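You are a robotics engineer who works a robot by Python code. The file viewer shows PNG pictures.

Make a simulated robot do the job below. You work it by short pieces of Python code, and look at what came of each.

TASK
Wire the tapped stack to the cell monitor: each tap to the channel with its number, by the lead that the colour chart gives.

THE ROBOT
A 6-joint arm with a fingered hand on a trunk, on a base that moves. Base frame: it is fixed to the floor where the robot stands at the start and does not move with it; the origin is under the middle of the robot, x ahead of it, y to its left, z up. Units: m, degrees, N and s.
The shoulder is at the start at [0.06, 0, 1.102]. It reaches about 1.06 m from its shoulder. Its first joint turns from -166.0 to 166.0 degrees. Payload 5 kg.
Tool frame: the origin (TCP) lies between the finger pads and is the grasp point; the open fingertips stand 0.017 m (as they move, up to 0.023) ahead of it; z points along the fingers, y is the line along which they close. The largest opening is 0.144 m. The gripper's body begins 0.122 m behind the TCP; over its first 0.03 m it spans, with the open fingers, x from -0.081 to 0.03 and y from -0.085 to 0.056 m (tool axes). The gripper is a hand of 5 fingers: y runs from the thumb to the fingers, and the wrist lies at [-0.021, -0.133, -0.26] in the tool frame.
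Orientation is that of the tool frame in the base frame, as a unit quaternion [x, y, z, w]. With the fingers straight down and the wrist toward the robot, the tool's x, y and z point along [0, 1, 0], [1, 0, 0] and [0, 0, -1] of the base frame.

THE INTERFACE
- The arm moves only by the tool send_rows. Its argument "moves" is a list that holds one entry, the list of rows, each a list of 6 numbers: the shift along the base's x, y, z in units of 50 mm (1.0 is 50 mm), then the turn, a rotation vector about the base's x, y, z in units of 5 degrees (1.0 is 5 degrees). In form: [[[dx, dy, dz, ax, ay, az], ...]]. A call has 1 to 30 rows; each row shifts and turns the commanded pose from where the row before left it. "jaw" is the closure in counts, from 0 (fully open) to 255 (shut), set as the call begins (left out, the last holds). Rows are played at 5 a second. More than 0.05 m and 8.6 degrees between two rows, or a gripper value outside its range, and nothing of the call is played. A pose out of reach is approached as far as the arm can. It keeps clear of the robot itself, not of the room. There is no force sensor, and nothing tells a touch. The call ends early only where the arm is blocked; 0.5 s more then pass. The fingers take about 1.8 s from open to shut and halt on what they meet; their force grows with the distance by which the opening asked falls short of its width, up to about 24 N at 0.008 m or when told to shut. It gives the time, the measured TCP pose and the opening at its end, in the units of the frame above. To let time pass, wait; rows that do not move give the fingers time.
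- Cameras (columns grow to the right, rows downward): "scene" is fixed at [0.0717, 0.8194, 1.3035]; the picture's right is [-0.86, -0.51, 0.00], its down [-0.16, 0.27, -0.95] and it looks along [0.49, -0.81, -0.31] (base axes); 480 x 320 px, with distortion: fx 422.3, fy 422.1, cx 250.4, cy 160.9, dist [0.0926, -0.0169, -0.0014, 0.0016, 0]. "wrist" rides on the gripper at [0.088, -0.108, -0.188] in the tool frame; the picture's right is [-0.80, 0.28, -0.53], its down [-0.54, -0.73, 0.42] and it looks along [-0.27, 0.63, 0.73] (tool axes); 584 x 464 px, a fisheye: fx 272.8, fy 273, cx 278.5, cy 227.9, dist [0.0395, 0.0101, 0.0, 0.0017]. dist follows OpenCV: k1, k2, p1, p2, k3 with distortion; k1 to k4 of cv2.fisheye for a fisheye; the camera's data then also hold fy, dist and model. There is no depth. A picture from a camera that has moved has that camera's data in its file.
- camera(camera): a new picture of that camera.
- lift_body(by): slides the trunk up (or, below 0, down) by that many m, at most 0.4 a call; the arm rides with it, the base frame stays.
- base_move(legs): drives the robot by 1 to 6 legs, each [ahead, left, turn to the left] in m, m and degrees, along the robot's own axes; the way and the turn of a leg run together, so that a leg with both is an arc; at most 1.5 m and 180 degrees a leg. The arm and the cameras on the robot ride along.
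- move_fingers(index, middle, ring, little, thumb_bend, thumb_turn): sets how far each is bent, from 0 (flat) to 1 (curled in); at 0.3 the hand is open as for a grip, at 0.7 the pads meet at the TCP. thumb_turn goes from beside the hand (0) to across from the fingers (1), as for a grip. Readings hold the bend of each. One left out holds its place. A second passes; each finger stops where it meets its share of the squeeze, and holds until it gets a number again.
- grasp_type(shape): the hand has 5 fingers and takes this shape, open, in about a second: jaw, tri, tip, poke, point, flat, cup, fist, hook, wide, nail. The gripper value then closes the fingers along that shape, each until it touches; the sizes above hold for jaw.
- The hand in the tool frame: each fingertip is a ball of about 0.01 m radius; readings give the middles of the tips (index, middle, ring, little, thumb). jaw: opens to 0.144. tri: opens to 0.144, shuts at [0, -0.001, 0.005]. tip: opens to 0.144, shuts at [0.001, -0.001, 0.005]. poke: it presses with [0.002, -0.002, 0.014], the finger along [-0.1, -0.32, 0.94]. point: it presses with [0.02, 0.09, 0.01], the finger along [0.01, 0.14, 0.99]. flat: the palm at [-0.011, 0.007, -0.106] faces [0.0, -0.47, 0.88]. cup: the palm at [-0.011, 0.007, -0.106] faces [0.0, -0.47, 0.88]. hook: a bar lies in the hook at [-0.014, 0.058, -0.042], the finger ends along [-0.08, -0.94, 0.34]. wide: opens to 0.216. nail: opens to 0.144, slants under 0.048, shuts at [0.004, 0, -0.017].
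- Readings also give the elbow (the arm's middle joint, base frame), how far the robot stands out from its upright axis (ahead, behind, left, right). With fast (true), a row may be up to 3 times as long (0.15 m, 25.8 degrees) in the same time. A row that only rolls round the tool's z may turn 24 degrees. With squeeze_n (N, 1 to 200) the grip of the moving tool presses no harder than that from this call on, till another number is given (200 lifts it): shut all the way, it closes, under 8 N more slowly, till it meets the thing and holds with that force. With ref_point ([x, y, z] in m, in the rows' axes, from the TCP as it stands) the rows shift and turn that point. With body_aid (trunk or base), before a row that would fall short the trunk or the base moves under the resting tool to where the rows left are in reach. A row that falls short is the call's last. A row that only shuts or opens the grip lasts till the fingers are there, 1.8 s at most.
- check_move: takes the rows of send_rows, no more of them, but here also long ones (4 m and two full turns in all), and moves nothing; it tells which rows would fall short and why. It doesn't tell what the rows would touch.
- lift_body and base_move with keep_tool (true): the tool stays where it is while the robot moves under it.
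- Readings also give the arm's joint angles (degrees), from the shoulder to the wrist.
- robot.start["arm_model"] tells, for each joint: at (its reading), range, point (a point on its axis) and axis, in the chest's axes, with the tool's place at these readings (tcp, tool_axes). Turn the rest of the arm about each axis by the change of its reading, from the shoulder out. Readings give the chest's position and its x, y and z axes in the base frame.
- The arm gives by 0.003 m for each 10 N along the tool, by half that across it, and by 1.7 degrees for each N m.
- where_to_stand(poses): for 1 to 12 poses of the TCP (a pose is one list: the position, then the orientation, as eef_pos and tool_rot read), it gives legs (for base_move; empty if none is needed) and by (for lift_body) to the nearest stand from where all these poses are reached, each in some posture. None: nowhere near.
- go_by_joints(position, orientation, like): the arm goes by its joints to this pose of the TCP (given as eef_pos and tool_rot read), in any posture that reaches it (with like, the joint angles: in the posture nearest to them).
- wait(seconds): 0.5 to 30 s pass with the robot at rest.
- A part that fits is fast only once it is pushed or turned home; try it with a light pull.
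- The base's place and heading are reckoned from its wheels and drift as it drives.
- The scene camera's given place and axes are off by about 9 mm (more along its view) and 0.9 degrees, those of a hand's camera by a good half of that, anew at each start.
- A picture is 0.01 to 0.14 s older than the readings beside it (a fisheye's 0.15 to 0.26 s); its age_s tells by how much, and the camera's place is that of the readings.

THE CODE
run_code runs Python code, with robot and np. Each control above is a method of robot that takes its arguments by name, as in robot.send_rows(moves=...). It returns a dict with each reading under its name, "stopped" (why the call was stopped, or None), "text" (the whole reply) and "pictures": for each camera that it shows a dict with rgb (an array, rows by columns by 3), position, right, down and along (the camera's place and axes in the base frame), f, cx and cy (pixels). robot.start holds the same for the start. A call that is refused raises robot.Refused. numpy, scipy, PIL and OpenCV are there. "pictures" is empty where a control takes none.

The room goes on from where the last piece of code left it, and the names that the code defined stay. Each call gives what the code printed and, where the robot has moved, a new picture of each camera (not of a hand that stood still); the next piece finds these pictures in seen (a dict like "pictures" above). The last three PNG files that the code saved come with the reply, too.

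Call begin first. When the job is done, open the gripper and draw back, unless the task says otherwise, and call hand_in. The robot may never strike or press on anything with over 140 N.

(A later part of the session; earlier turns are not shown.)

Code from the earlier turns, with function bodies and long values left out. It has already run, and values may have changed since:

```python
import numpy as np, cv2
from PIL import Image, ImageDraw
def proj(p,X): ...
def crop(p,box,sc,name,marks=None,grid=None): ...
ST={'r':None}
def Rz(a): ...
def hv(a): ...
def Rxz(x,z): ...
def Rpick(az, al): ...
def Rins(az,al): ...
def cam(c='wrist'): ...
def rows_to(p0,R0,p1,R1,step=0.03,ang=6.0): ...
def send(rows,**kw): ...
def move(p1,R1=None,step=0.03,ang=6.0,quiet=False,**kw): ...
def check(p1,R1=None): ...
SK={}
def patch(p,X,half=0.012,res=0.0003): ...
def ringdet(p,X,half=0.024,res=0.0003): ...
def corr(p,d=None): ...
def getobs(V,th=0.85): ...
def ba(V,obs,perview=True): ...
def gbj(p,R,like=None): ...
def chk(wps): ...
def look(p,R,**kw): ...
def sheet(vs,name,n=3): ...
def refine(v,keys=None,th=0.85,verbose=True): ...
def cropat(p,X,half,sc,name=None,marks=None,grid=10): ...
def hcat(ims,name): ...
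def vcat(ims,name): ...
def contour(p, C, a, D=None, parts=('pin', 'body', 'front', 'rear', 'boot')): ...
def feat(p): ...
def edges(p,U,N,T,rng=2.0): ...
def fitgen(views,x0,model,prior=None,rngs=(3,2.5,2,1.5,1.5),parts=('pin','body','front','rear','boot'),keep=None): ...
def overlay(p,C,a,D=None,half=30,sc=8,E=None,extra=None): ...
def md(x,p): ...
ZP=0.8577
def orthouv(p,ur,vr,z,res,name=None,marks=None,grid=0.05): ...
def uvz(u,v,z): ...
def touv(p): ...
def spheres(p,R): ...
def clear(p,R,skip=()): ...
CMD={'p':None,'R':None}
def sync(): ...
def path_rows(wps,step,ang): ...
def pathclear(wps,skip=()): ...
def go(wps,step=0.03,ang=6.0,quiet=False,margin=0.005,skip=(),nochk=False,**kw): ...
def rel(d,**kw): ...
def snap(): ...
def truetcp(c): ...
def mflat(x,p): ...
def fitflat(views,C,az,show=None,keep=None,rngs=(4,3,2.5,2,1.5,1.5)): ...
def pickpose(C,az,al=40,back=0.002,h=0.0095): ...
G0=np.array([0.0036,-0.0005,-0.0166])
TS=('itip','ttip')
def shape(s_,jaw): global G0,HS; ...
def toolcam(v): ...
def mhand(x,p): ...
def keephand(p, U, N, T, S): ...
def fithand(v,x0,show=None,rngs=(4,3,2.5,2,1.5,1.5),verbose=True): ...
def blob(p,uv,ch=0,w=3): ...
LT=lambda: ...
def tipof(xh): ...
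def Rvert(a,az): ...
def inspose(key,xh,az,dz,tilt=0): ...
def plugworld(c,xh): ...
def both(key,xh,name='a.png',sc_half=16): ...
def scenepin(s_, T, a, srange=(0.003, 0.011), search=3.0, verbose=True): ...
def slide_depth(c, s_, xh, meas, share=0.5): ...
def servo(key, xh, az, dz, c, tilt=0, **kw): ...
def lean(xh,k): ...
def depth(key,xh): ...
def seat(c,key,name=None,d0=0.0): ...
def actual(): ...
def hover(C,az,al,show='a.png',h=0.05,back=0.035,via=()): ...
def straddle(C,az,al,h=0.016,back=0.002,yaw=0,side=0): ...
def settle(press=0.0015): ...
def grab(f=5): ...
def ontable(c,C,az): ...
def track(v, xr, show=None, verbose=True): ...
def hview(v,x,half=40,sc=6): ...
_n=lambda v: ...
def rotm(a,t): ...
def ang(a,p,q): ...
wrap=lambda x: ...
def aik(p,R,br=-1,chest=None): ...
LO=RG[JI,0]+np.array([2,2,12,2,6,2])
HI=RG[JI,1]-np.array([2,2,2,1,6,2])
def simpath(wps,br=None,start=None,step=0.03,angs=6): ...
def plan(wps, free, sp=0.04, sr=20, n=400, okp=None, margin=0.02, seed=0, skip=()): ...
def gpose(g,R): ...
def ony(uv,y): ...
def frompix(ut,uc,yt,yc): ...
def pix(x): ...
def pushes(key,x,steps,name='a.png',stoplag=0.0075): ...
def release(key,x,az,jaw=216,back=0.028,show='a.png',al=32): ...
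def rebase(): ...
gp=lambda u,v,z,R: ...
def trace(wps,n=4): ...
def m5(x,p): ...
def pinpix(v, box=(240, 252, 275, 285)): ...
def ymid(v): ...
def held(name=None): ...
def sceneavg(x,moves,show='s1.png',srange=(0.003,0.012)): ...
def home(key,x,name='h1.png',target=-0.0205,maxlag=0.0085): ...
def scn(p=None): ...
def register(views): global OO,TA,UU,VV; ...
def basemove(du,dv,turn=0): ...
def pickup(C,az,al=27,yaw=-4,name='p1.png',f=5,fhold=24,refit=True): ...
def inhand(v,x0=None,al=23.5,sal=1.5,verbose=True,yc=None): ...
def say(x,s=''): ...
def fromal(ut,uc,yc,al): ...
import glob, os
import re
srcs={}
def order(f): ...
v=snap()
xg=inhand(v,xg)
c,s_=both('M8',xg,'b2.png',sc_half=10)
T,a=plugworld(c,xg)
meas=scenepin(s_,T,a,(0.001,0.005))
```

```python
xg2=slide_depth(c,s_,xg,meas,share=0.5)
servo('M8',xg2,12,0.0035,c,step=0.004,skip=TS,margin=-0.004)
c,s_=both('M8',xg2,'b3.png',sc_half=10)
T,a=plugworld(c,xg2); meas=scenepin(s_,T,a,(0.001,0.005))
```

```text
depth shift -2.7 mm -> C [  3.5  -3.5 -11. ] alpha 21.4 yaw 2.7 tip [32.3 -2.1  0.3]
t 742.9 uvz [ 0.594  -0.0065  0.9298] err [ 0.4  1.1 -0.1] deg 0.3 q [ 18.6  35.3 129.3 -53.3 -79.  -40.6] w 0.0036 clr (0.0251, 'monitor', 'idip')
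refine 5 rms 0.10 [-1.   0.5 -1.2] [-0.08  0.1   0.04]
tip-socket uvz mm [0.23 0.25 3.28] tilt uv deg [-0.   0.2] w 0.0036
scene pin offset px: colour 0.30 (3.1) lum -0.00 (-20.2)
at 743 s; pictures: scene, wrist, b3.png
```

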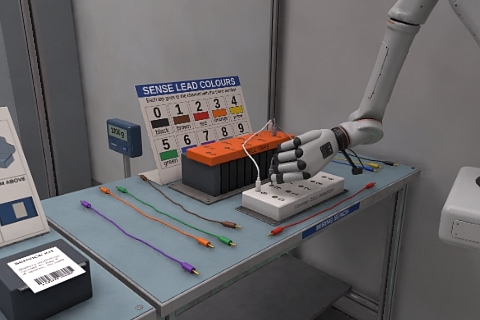

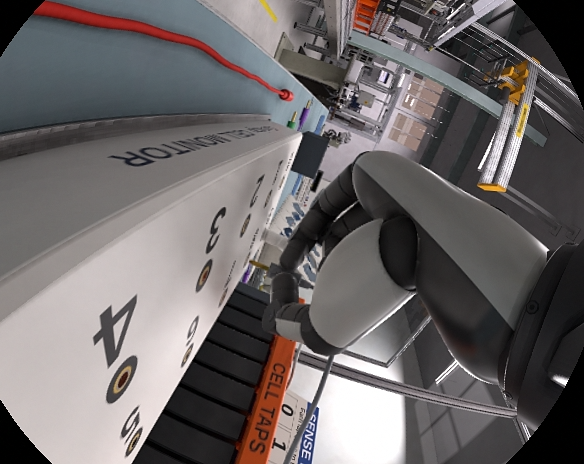

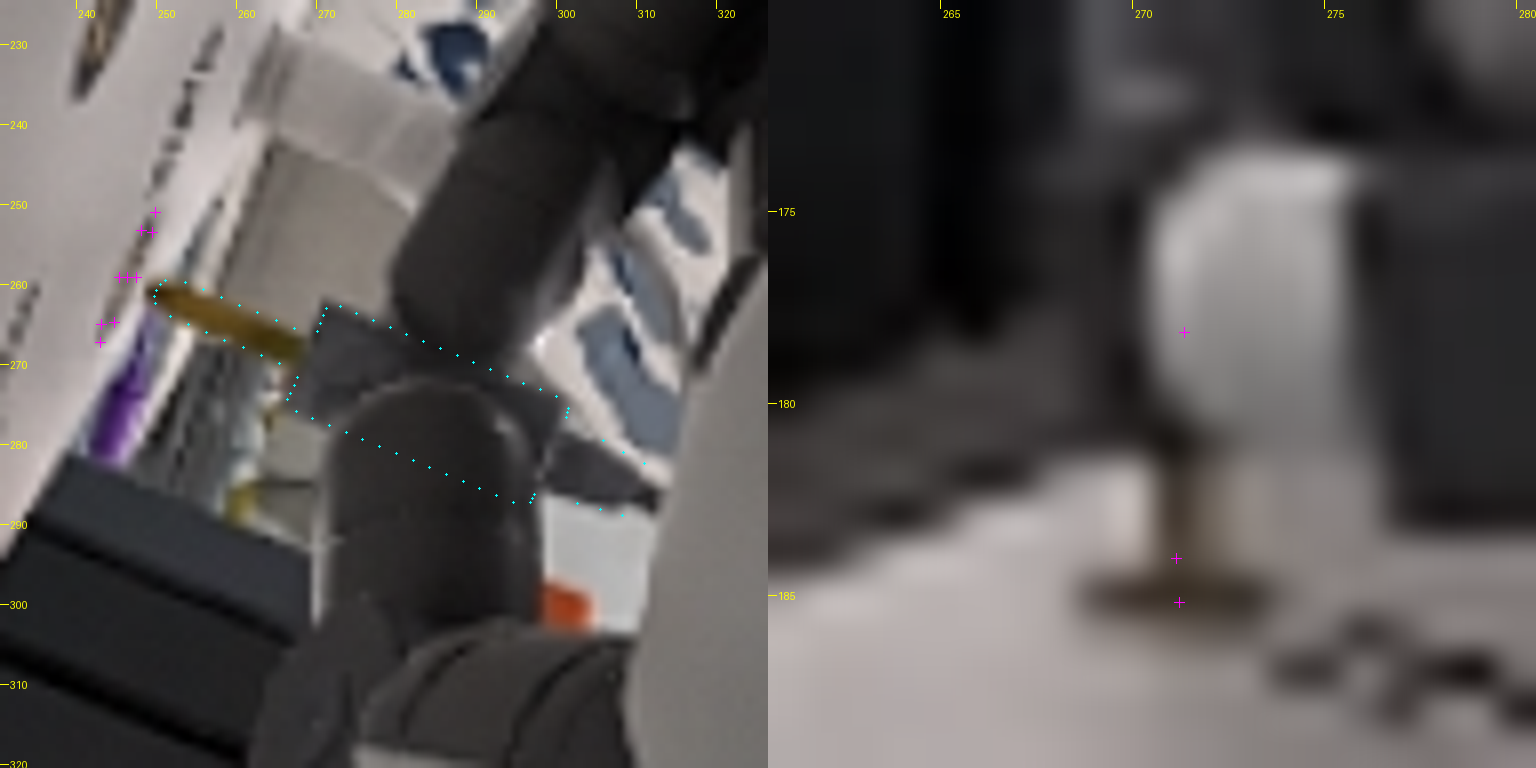

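```python
xg=xg2
z=pushes('M8',xg,[.004,.003,.003],'q1.png')
```

```text
cmd [ 0.1 -2.   0.2] read [ 0.3  0.4 -0.3] cam [-0.1 -0.5 -0.9] 0.0036
cmd [ 0.1 -2.  -2.8] read [ 1.  -0.3 -2.5] cam [-0.2 -1.1 -2.8] 0.0036
cmd [ 0.1 -2.  -5.8] read [-0.1  0.9 -5.2] cam [-0.7 -0.9 -6.5] 0.0039
at 748 s; pictures: scene, wrist, q1.png
```

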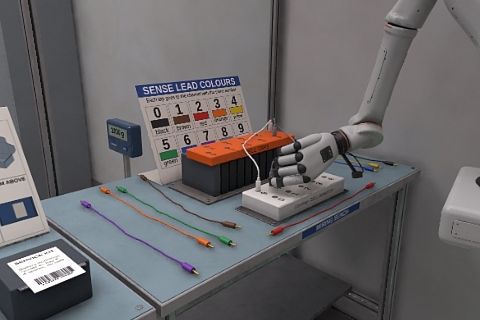

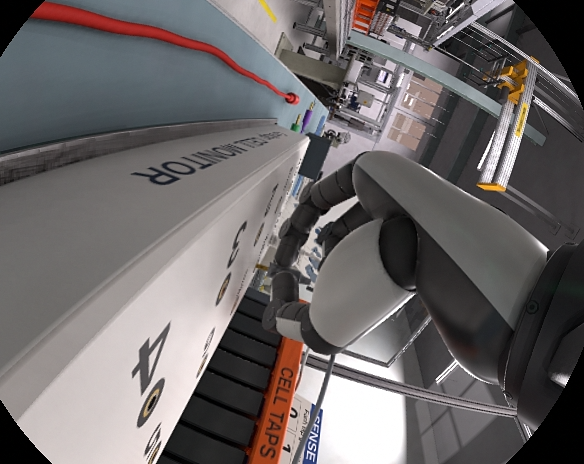

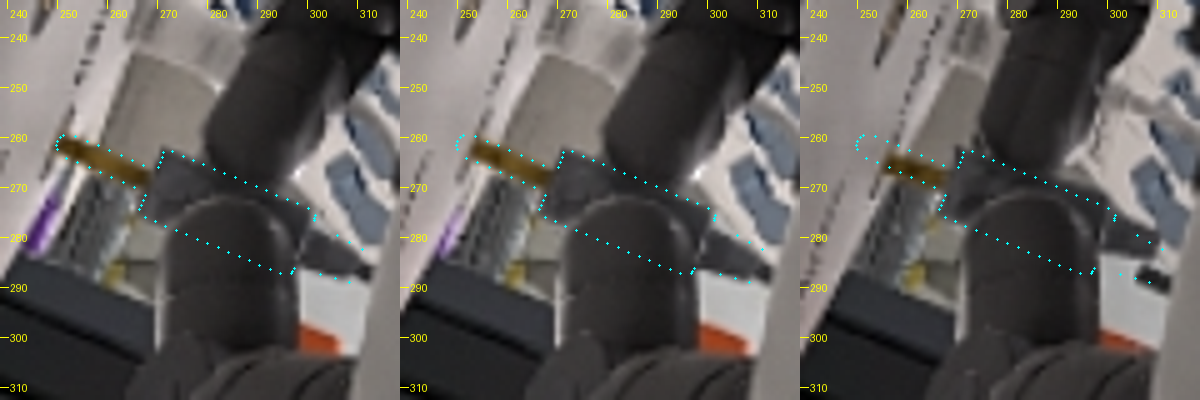

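```python
v=snap(); r=ST['r']; print({k:r[k] for k in r if k not in('pictures','text')})
c=corr(v); s_=scn()
hcat([crop(c,(225,150,375,330),5,None,grid=20),crop(s_,(245,140,315,200),13,None,grid=10)],'z1.png')
```

```text
{'stopped': None, 't': 748.4, 'eef_pos': [0.5775, -0.1433, 0.9197], 'tool_rot': [-0.106, 0.819, 0.044, 0.562], 'gripper_width': 0.0036, 'shape': 'nail', 'bend': [0.74, 1.0, 1.0, 1.0, 0.53, 1.0], 'fingertips': [[0.005, 0.0112, -0.0155], [-0.0126, -0.0032, -0.0847], [-0.0354, -0.0047, -0.0938], [-0.0535, -0.0076, -0.1014], [0.0039, -0.0152, -0.0185]], 'joint angles': [18.7, 36.9, 0.0, 128.8, -52.8, -79.5, -41.8], 'elbow': [0.2419, -0.2766, 1.4299], 'trunk travel left (down, up)': [-0.578, 0.012], 'robot x, y, heading': [-0.0486, -0.1913, -0.4], 'stands out': [0.631, 0.319, 0.319, 0.319], 'chest position': [-0.0453, -0.1948, 1.1692], 'chest axes': [[1.0, -0.0041, -0.0011], [0.0041, 1.0, -0.0001], [0.0011, 0.0001, 1.0]]}
at 748 s; pictures: scene, wrist, z1.png
```

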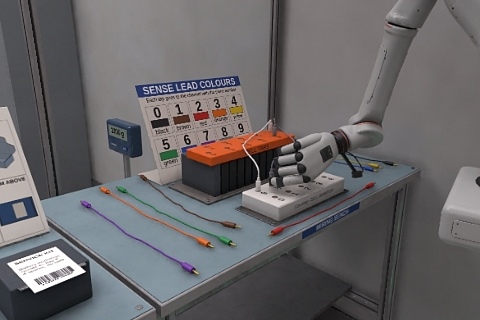

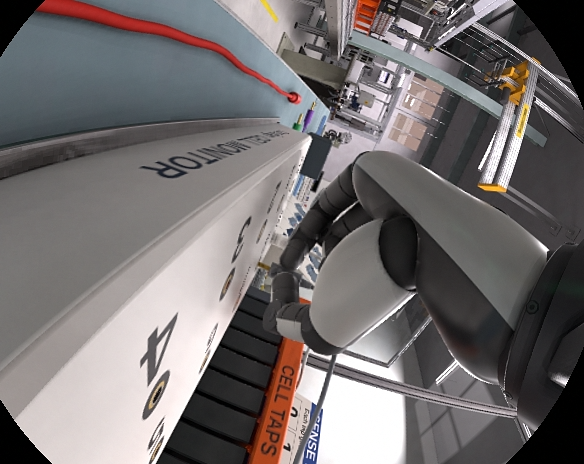

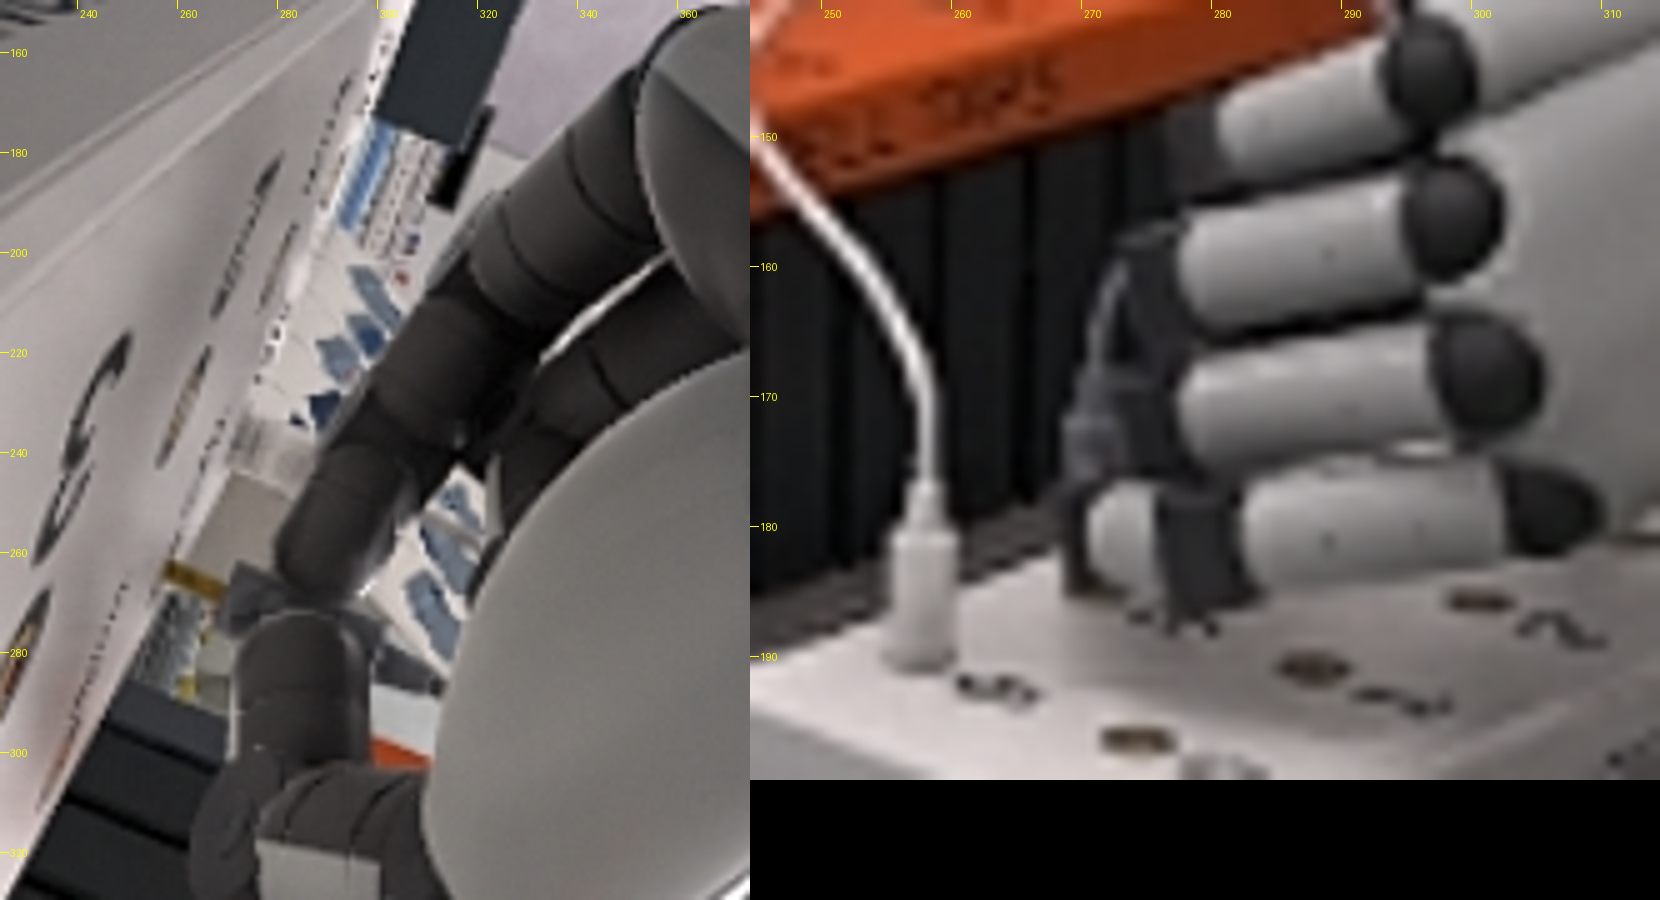

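```python
z=home('M8',xg,'h2.png',maxlag=0.009)
```

```text
cmd [ 0.1 -2.  -9.8] read [  0.3  -0.8 -10.7] cam [-0.  -0.5 -9.7] 0.0039
cmd [  0.1  -2.  -13.8] read [  0.8  -0.2 -12. ] cam [ -1.   -0.4 -14.2] 0.004
cmd [  0.1  -2.  -16.3] read [  0.7  -1.3 -14.6] cam [ -1.5  -1.3 -14.1] 0.004
cmd [  0.1  -2.  -18.8] read [  0.4  -1.3 -16.4] cam [ -0.4  -0.  -16.8] 0.0041
cmd [  0.1  -2.  -21.3] read [  0.7  -0.8 -19.1] cam [  0.3  -0.3 -18.4] 0.0039
cmd [  0.1  -2.  -23.8] read [  0.8  -0.7 -19.3] cam [  0.5  -0.2 -18.5] 0.0039
cmd [  0.1  -2.  -26.3] read [  1.4  -0.6 -20.7] cam [ -0.7  -1.  -20.6] 0.0044
at 757 s; pictures: scene, wrist, h2.png
```

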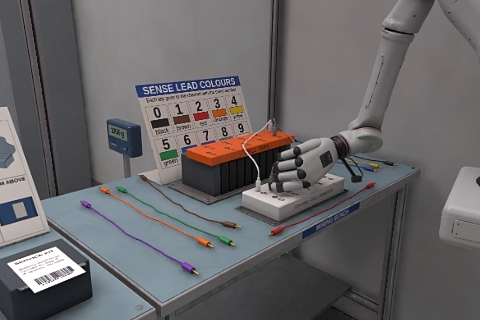

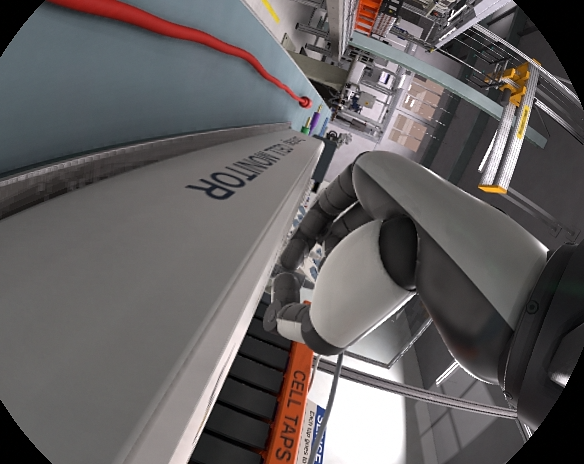

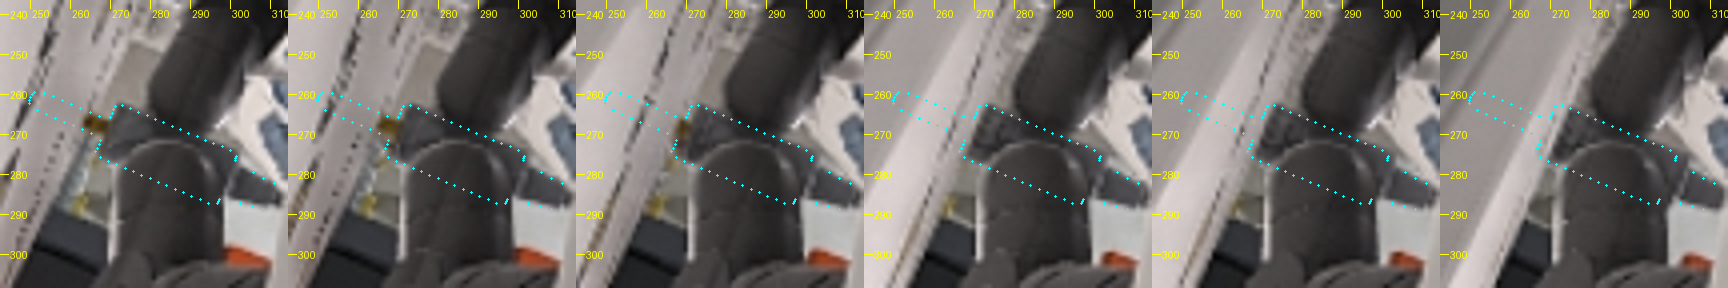

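```python
c=release('M8',xg,12,show='r1.png')
```

```text
cmd [  0.1  -2.  -26.3] read [  1.4  -0.6 -20.7] cam [ -0.7  -1.  -20.6] 0.0044
t 763.1 uvz [ 0.564  -0.0198  0.9433] err [ 1.2  2.2 -0.8] deg 0.4 q [ 19.7  26.4 132.9 -63.8 -71.7 -27. ] w 0.0233 clr (0.0234, 'monitor', 'idip')
refine 8 rms 0.08 [-1.1 -1.  -0.3] [-0.03  0.16 -0.01]
M8 gap mm -0.6 res 0.24
at 764 s; pictures: scene, wrist, r1.png
```

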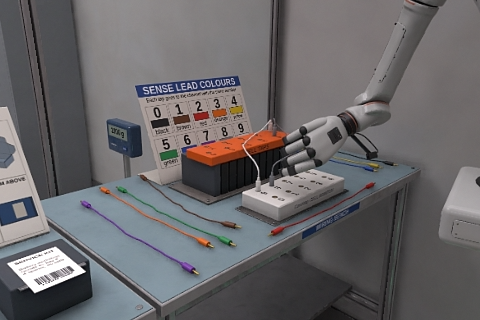

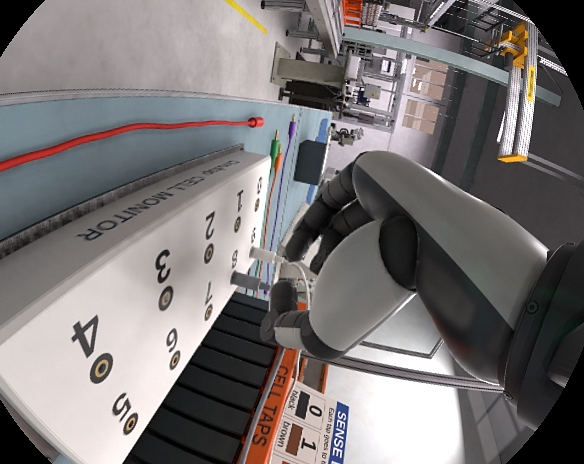

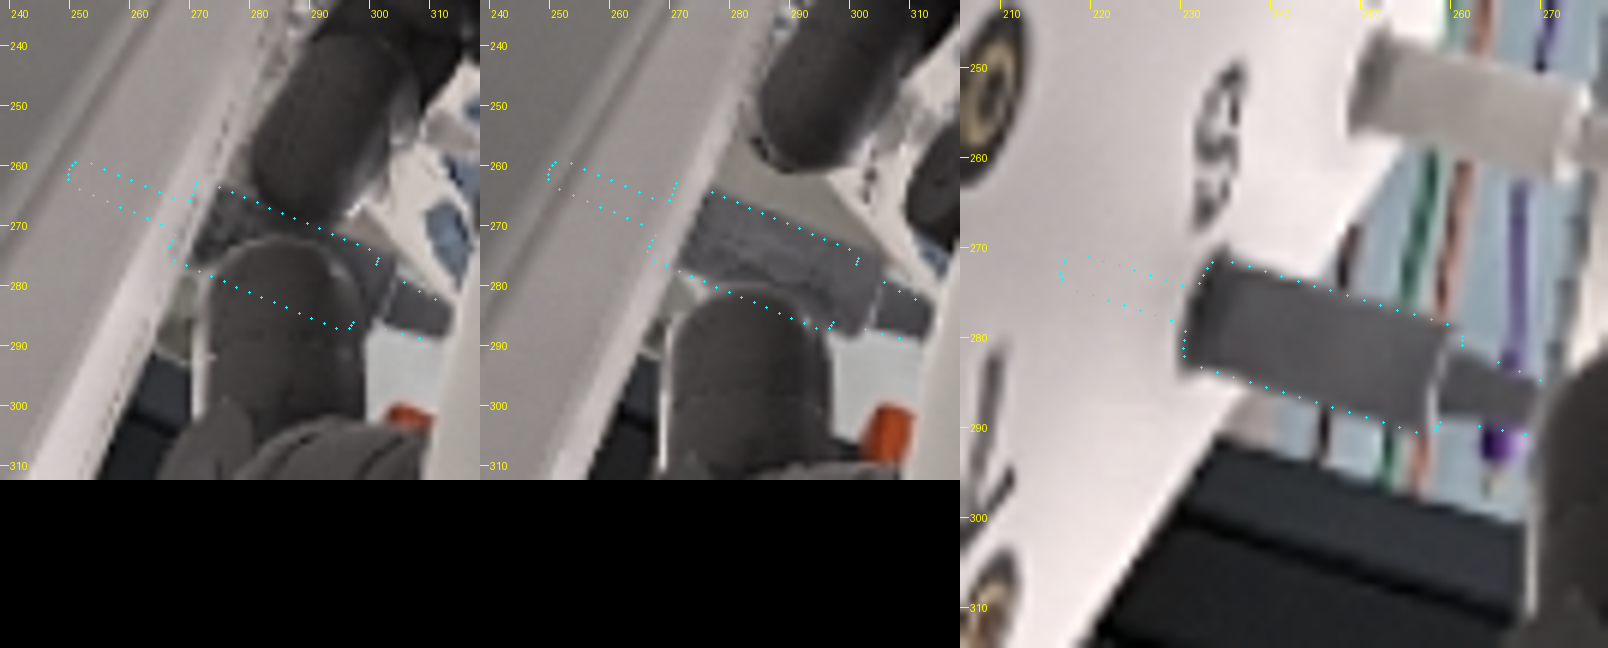

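```python
g=CMD['p']+CMD['R']@G0
go([gpose(g-hv(0)*0.05+[0,0,0.02],Rins(12,36))],step=0.015,skip=TS,margin=0)
g=CMD['p']+CMD['R']@G0
go([gpose(uvz(0.53,-0.03,1.12),Rins(0,60))],step=0.025)
v=snap(); c=refine(v); s_=scn()
crop(s_,(170,90,380,230),7,'z2.png',grid=20)
c['rgb'].shape
Image.fromarray(c['rgb']).resize((584*2,464*2),Image.BICUBIC).save('z3.png')
```

```text
t 765.0 uvz [ 0.5153 -0.0324  0.962 ] err [ 1.4  1.2 -1. ] deg 0.6 q [ 21.5  17.1 140.2 -69.9 -69.8 -21.5] w 0.0233 clr (0.0524, 'monitor', 'idip')
t 766.7 uvz [ 0.544  -0.0269  1.1072] err [ 2.9 -0.7 -0.2] deg 0.2 q [  12.1   -0.8  121.9 -107.1  -63.7   52.4] w 0.0233 clr (0.082, 'monitor', 'itip')
refine 11 rms 0.05 [-0.   0.4  0.1] [-0.1   0.13 -0.03]
at 767 s; pictures: scene, wrist, z2.png, z3.png
```

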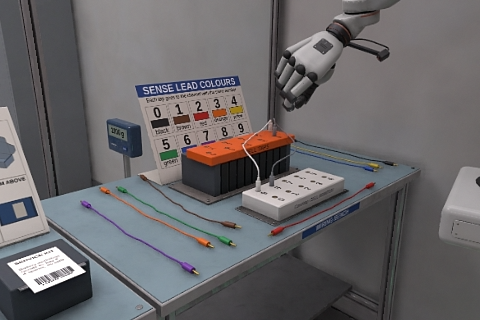

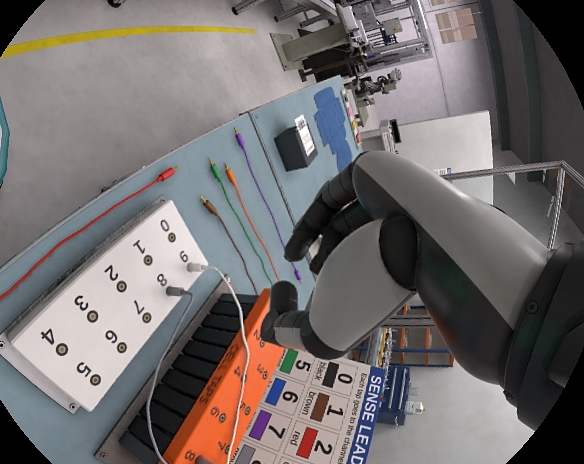

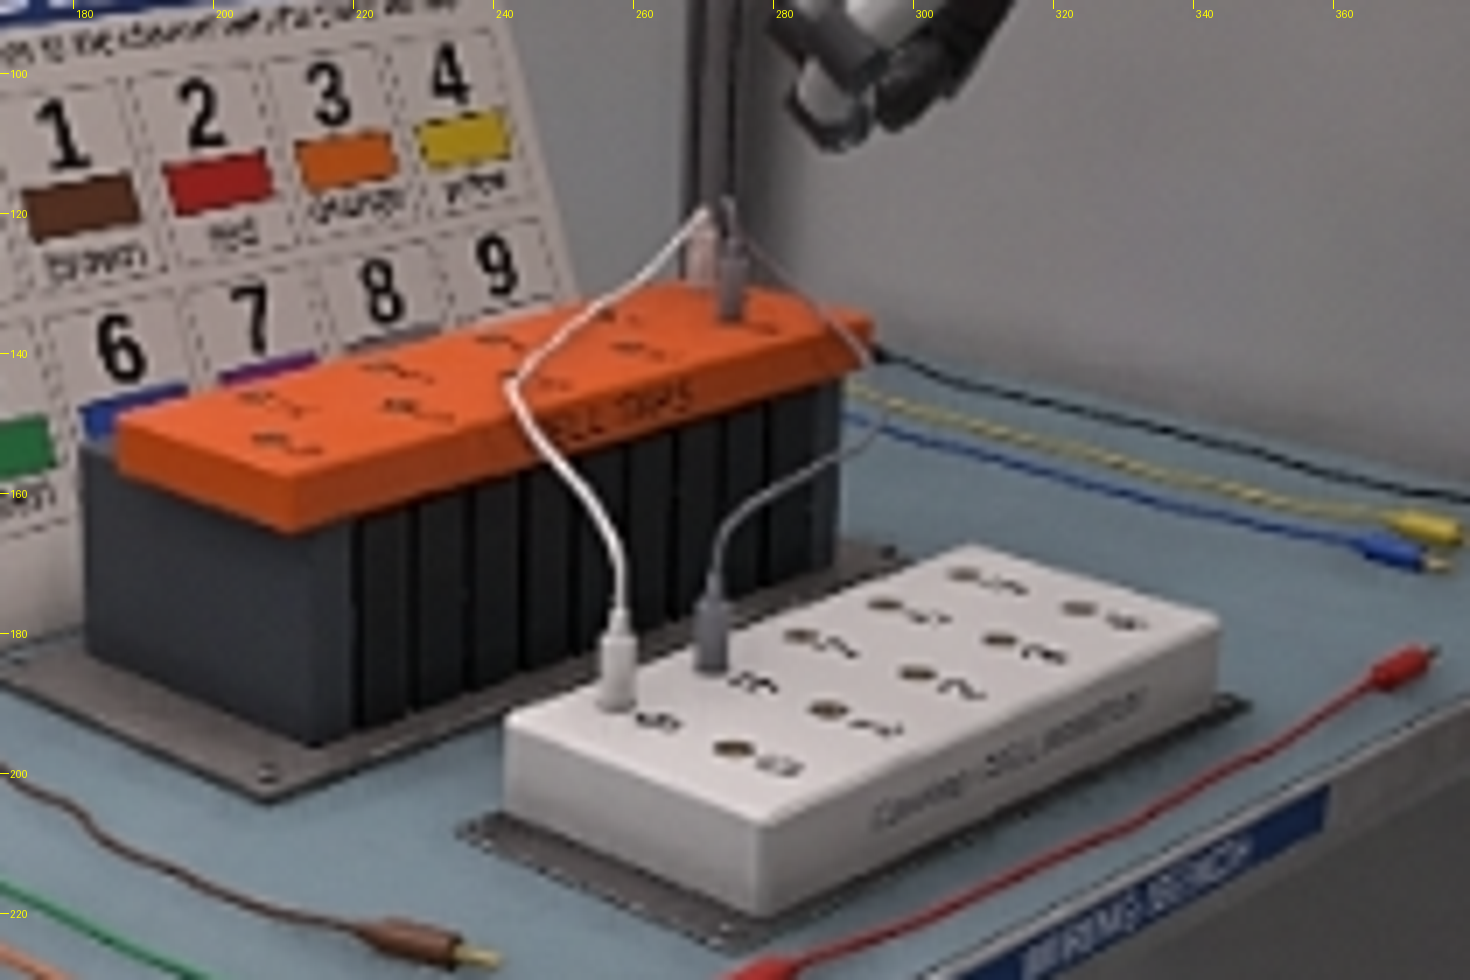

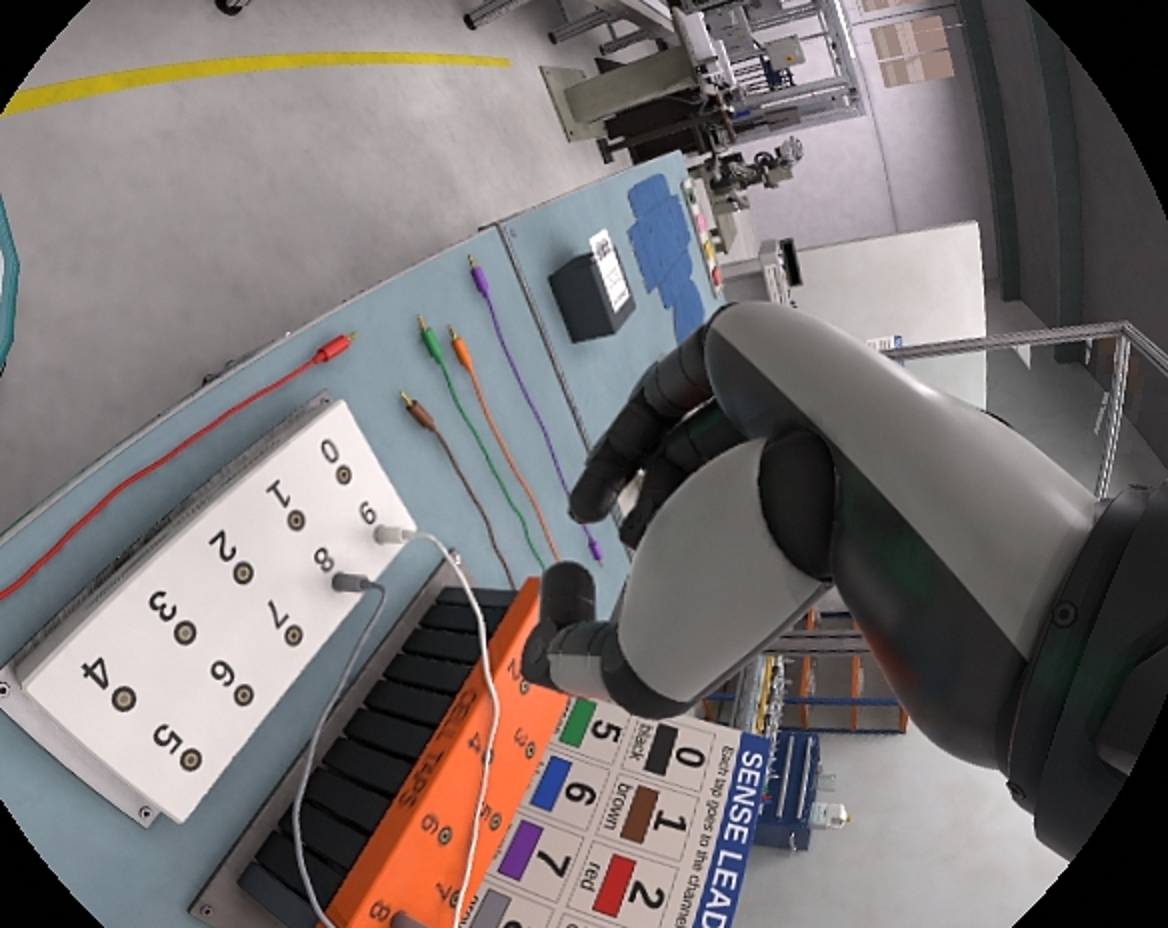

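```python
shape('tip',255)
Rs=Rpick(167,-15)
go([gpose(uvz(0.66,-0.02,1.12),Rs)],step=0.025)
v1=snap(); c1=refine(v1)
go([gpose(uvz(0.672,0.10,1.06),Rs)],step=0.025)
v2=snap(); c2=refine(v2)
hcat([orthouv(c_,(0.5,0.85),(-0.28,0.15),0.978,0.0005,None,grid=0.05) for c_ in (c1,c2)],'o1.png')
```

```text
tip 0.0 [0.0017, 0.0052, 0.0051] [-0.0005, -0.0094, 0.0045]
t 776.1 uvz [ 0.6587 -0.0153  1.1235] err [ 0.3  3.7 -1.2] deg 0.2 q [   9.3   19.8   90.7 -117.7  -70.5   89.1] w 0.0 clr (0.1362, 'cover', 'itip')
refine 13 rms 0.06 [ 0.1 -0.6 -0.7] [0.01 0.05 0.03]
t 778.4 uvz [0.6722 0.1021 1.0636] err [ 1.2  0.9 -1.1] deg 0.2 q [  -2.4   27.7   87.9 -120.5  -57.    90. ] w 0.0 clr (0.0757, 'cover', 'itip')
refine 9 rms 0.06 [-0.7  1.  -0.2] [-0.09  0.04  0.  ]
at 779 s; pictures: scene, wrist, o1.png
```

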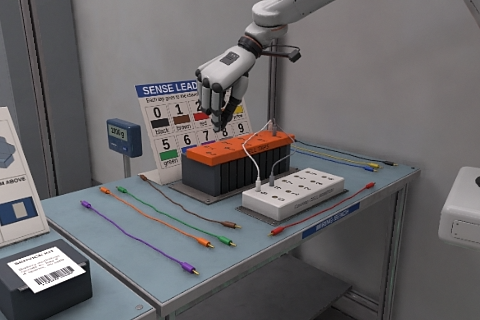

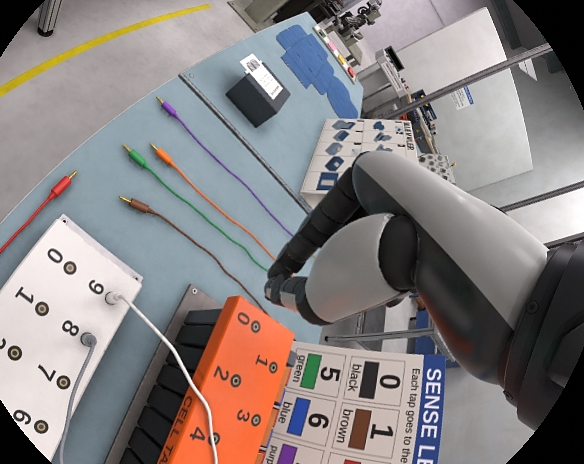

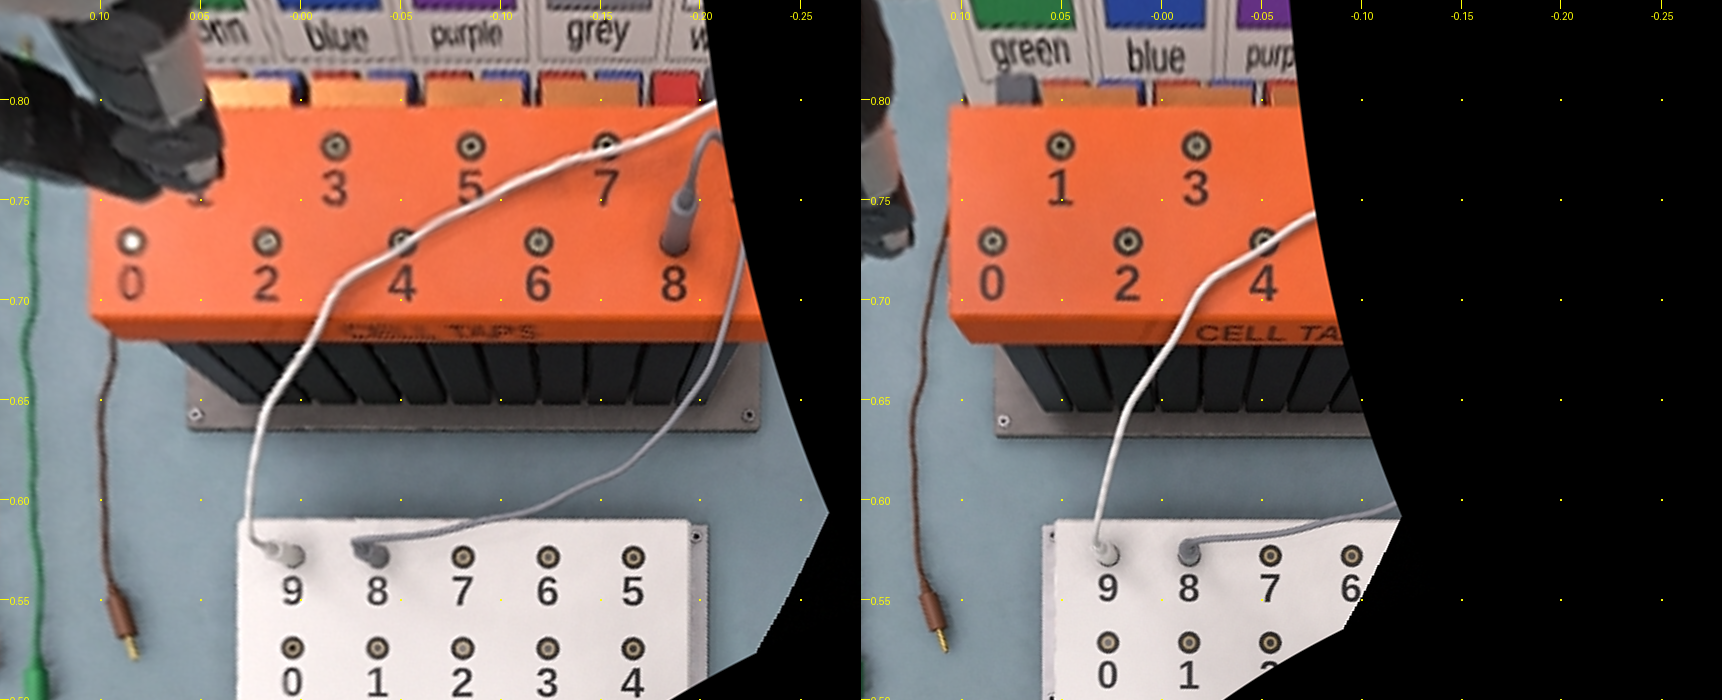

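```python
go([gpose(uvz(0.672,0.09,0.962),Rs)],step=0.02,skip=TS,margin=0.003)
ims=[]
for vv in (0.0,-0.045,-0.085):
    go([gpose(uvz(0.672,vv,0.962),Rs)],step=0.01,skip=TS,margin=0.003)
    ims.append(crop(scn(),(200,100,320,200),5,None))
hcat(ims,'z4.png')
```

```text
t 780.3 uvz [0.673  0.0923 0.9658] err [ 2.   0.9 -0.9] deg 0.2 q [  -1.4   34.6   92.3 -114.3  -48.9   74.9] w 0.0 clr (0.0195, 'cover', 'tip_j')
t 782.5 uvz [0.6714 0.0037 0.9656] err [ 0.7  2.6 -1.1] deg 0.3 q [   7.4   32.2   96.3 -112.3  -54.5   68.6] w 0.0 clr (0.0178, 'cover', 'idip')
t 784.0 uvz [ 0.6708 -0.0423  0.9656] err [-0.1  1.8 -1.1] deg 0.4 q [  11.9   31.9   96.8 -112.3  -57.5   66.6] w 0.0 clr (0.0178, 'cover', 'idip')
t 785.5 uvz [ 0.6708 -0.0829  0.9672] err [-0.2  1.1  0.5] deg 0.4 q [  16.    31.9   96.6 -112.4  -60.7   65.1] w 0.0 clr (0.0178, 'cover', 'idip')
at 785 s; pictures: scene, wrist, z4.png
```

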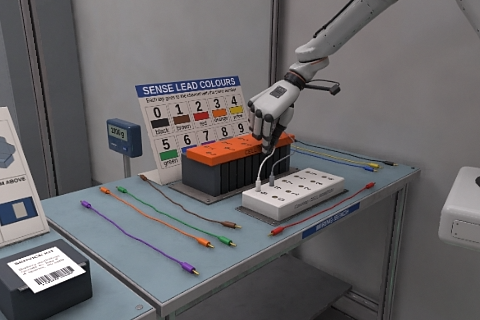

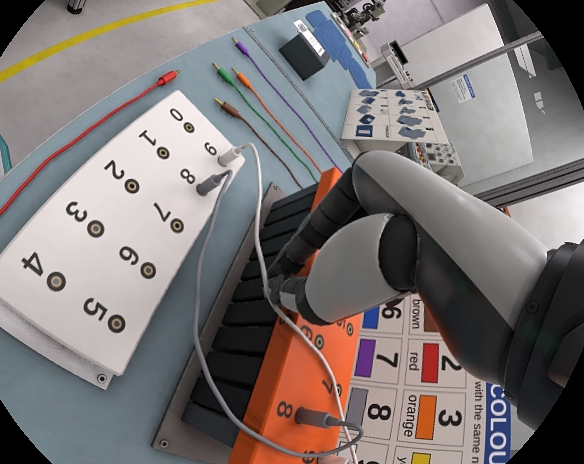

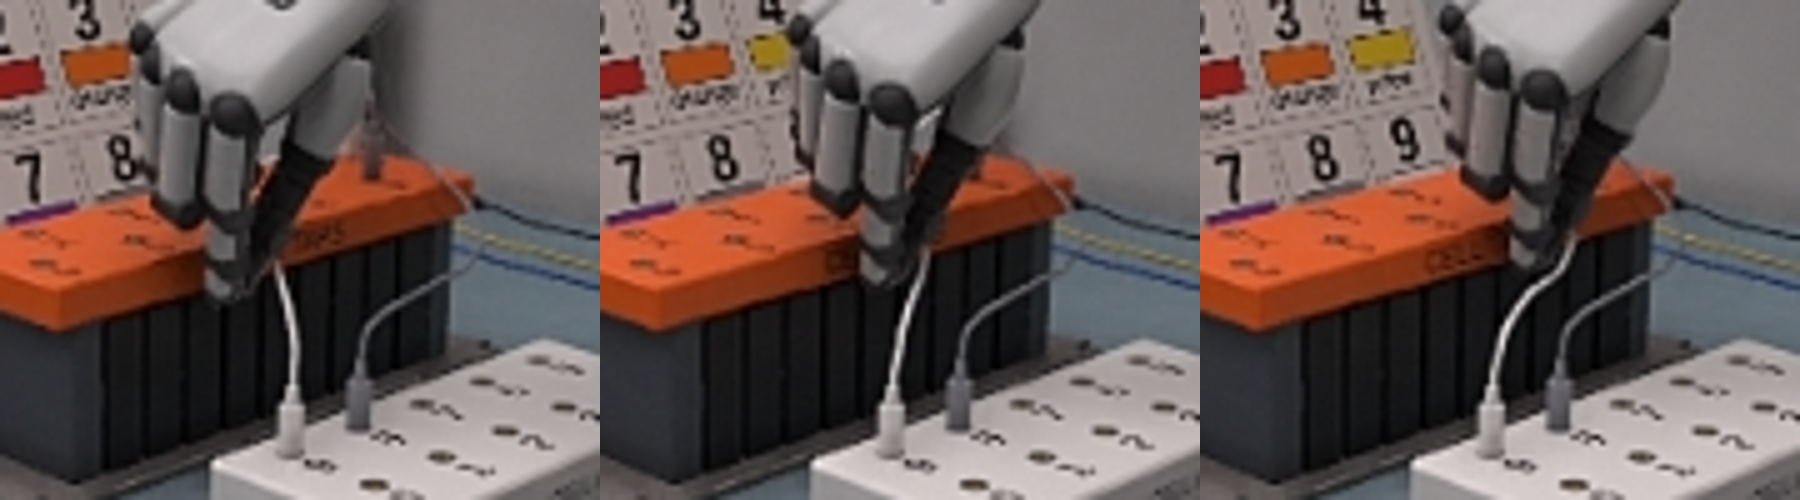

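```python
go([gpose(uvz(0.672,-0.125,0.957),Rs)],step=0.008,skip=TS,margin=0.003)
v=snap(); im1=crop(corr(v),(130,130,400,464),2.5,None)
go([gpose(uvz(0.672,-0.09,0.975),Rs),gpose(uvz(0.67,-0.06,1.06),Rs),gpose(uvz(0.66,-0.06,1.12),Rs)],step=0.015,skip=TS,margin=0.003)
v1=snap(); c1=refine(v1)
hcat([im1,orthouv(c1,(0.5,0.85),(-0.28,0.15),0.978,0.0005,None,grid=0.05)],'o2.png')
```

```text
t 787.1 uvz [ 0.6705 -0.122   0.9602] err [-0.3  2.1 -1.5] deg 0.4 q [  20.    32.8   96.1 -112.3  -63.4   63.1] w 0.0 clr (0.0177, 'cover', 'idip')
t 791.0 uvz [ 0.6609 -0.0556  1.1242] err [ 2.3  3.  -0.5] deg 0.4 q [  13.3   19.6   90.9 -116.5  -73.6   86.9] w 0.0 clr (0.0185, 'cover', 'idip')
refine 15 rms 0.06 [ 0.8 -0.9 -1.3] [-0.02  0.05 -0.01]
at 792 s; pictures: scene, wrist, o2.png
```

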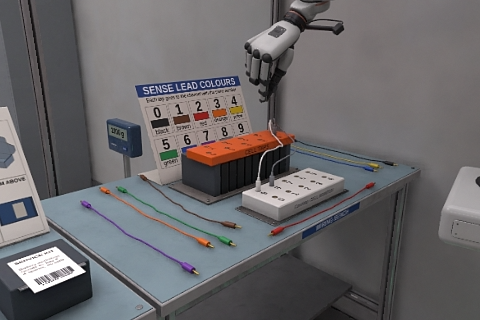

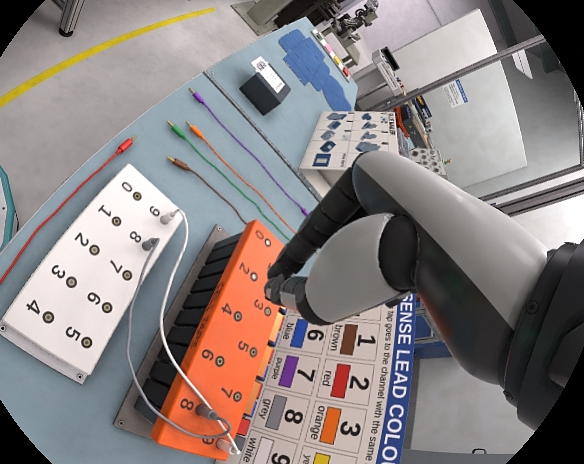

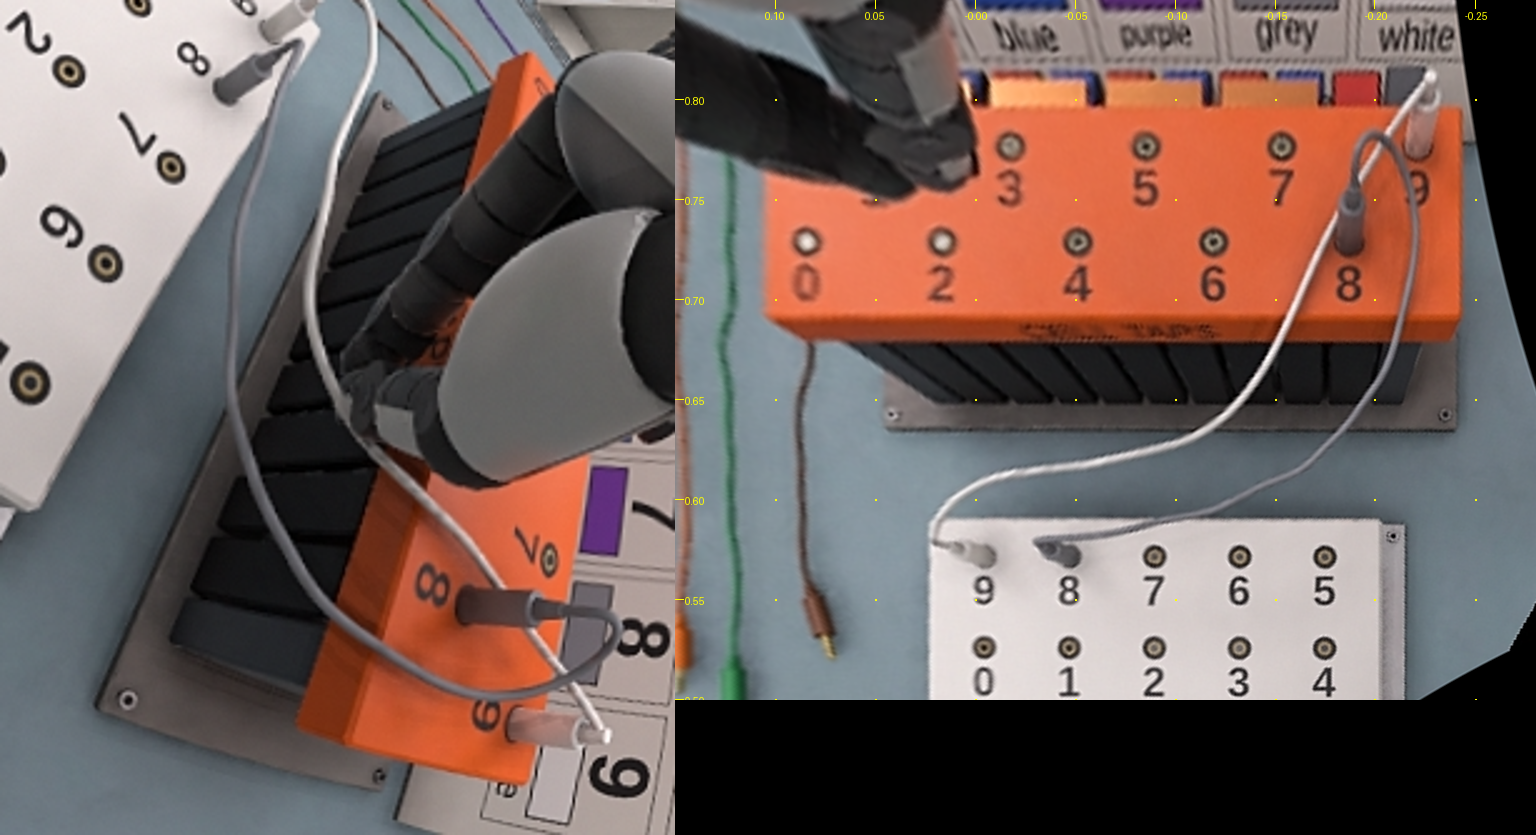

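```python
shape('nail',215)
Cp=uvz(0.472,0.360,ZP)
p,R=pickpose(Cp,167,27); print('pick',aik(p,R),clear(p,R,TS)[:2])
xt=np.r_[0.0035,-0.003,-0.010,np.radians(22),0]
for h in(-85,-90,-95,-103,-110):
    for dz in(0.03,-0.02):
        p,R=inspose('T7',xt,h,dz); print(h,dz,np.round(aik(p,R),0) if aik(p,R) is not None else None,clear(p,R,TS)[:2])
print(LO,HI)
```

```text
nail 0.0234 [0.0047, 0.0218, -0.0163] [0.0031, -0.0227, -0.0187]
pick [ -24.0217   64.3588   63.0508 -106.9338  -71.4126  124.7867] [(0.0043, 'table', 'rpip'), (0.0919, 'kit', 'ipip')]
-85 0.03 [  -8.   38.   98.   92.  -62. -104.] [(0.0553, 'cover', 'idip'), (0.0718, 'stack', 'idip')]
-85 -0.02 [ -8.  43.  98.  89. -63. -98.] [(0.0054, 'cover', 'tip_j'), (0.0218, 'stack', 'idip')]
-90 0.03 [  -9.   40.   94.  100.  -66. -106.] [(0.0554, 'cover', 'tip_j'), (0.0694, 'chart2', 'ipip')]
-90 -0.02 [  -9.   46.   93.   97.  -67. -101.] [(0.0054, 'cover', 'tip_j'), (0.0218, 'stack', 'idip')]
-95 0.03 [ -10.   43.   89.  107.  -71. -108.] [(0.0554, 'cover', 'tip_j'), (0.0651, 'chart2', 'ipip')]
-95 -0.02 [ -10.   48.   88.  105.  -71. -103.] [(0.0054, 'cover', 'tip_j'), (0.0218, 'stack', 'idip')]
-103 0.03 [ -10.   48.   80.  117.  -79. -109.] [(0.0383, 'cover', 'cam'), (0.0559, 'stack', 'cam')]
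-103 -0.02 [ -10.   53.   79.  115.  -79. -105.] [(0.0054, 'cover', 'tip_j'), (0.0182, 'stack', 'cam')]
-110 0.03 [ -11.   53.   71.  126.  -87. -110.] [(0.0292, 'cover', 'cam'), (0.0476, 'stack', 'cam')]
-110 -0.02 [ -11.   58.   70.  124.  -86. -106.] [(-0.0174, 'cover', 'cam'), (-0.0008, 'stack', 'cam')]
[-162.  -82.   14. -162. -158. -170.] [162. 116. 145. 163. 158. 170.]
at 796 s; pictures: scene, wrist
```

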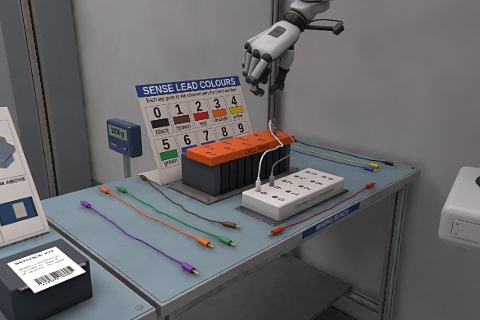

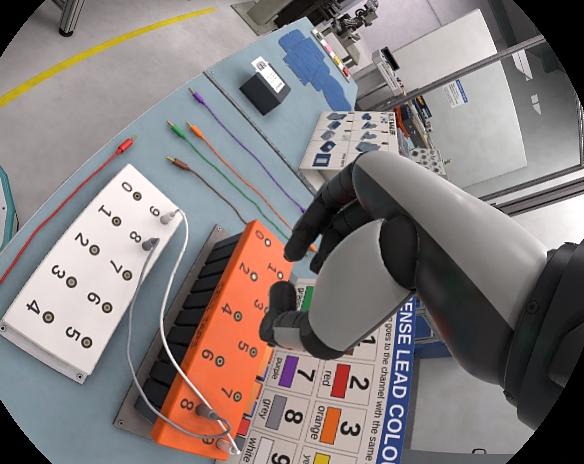

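```python
via=[gpose(uvz(0.58,0.2,1.08),Rpick(167,5))]
Cp,azp,c=hover(Cp,167,27,show='f1.png',via=via)
```

```text
t 800.4 uvz [0.5058 0.3632 0.8978] err [1.7 2.3 0.5] deg 0.3 q [ -22.5   65.4   52.7 -108.1  -80.1  135.1] w 0.0234 clr (0.0513, 'table', 'itip')
no sockets
flat fit uv [0.4703 0.3598 0.8577] az 166.8 med res 0.13
at 801 s; pictures: scene, wrist, f1.png
```

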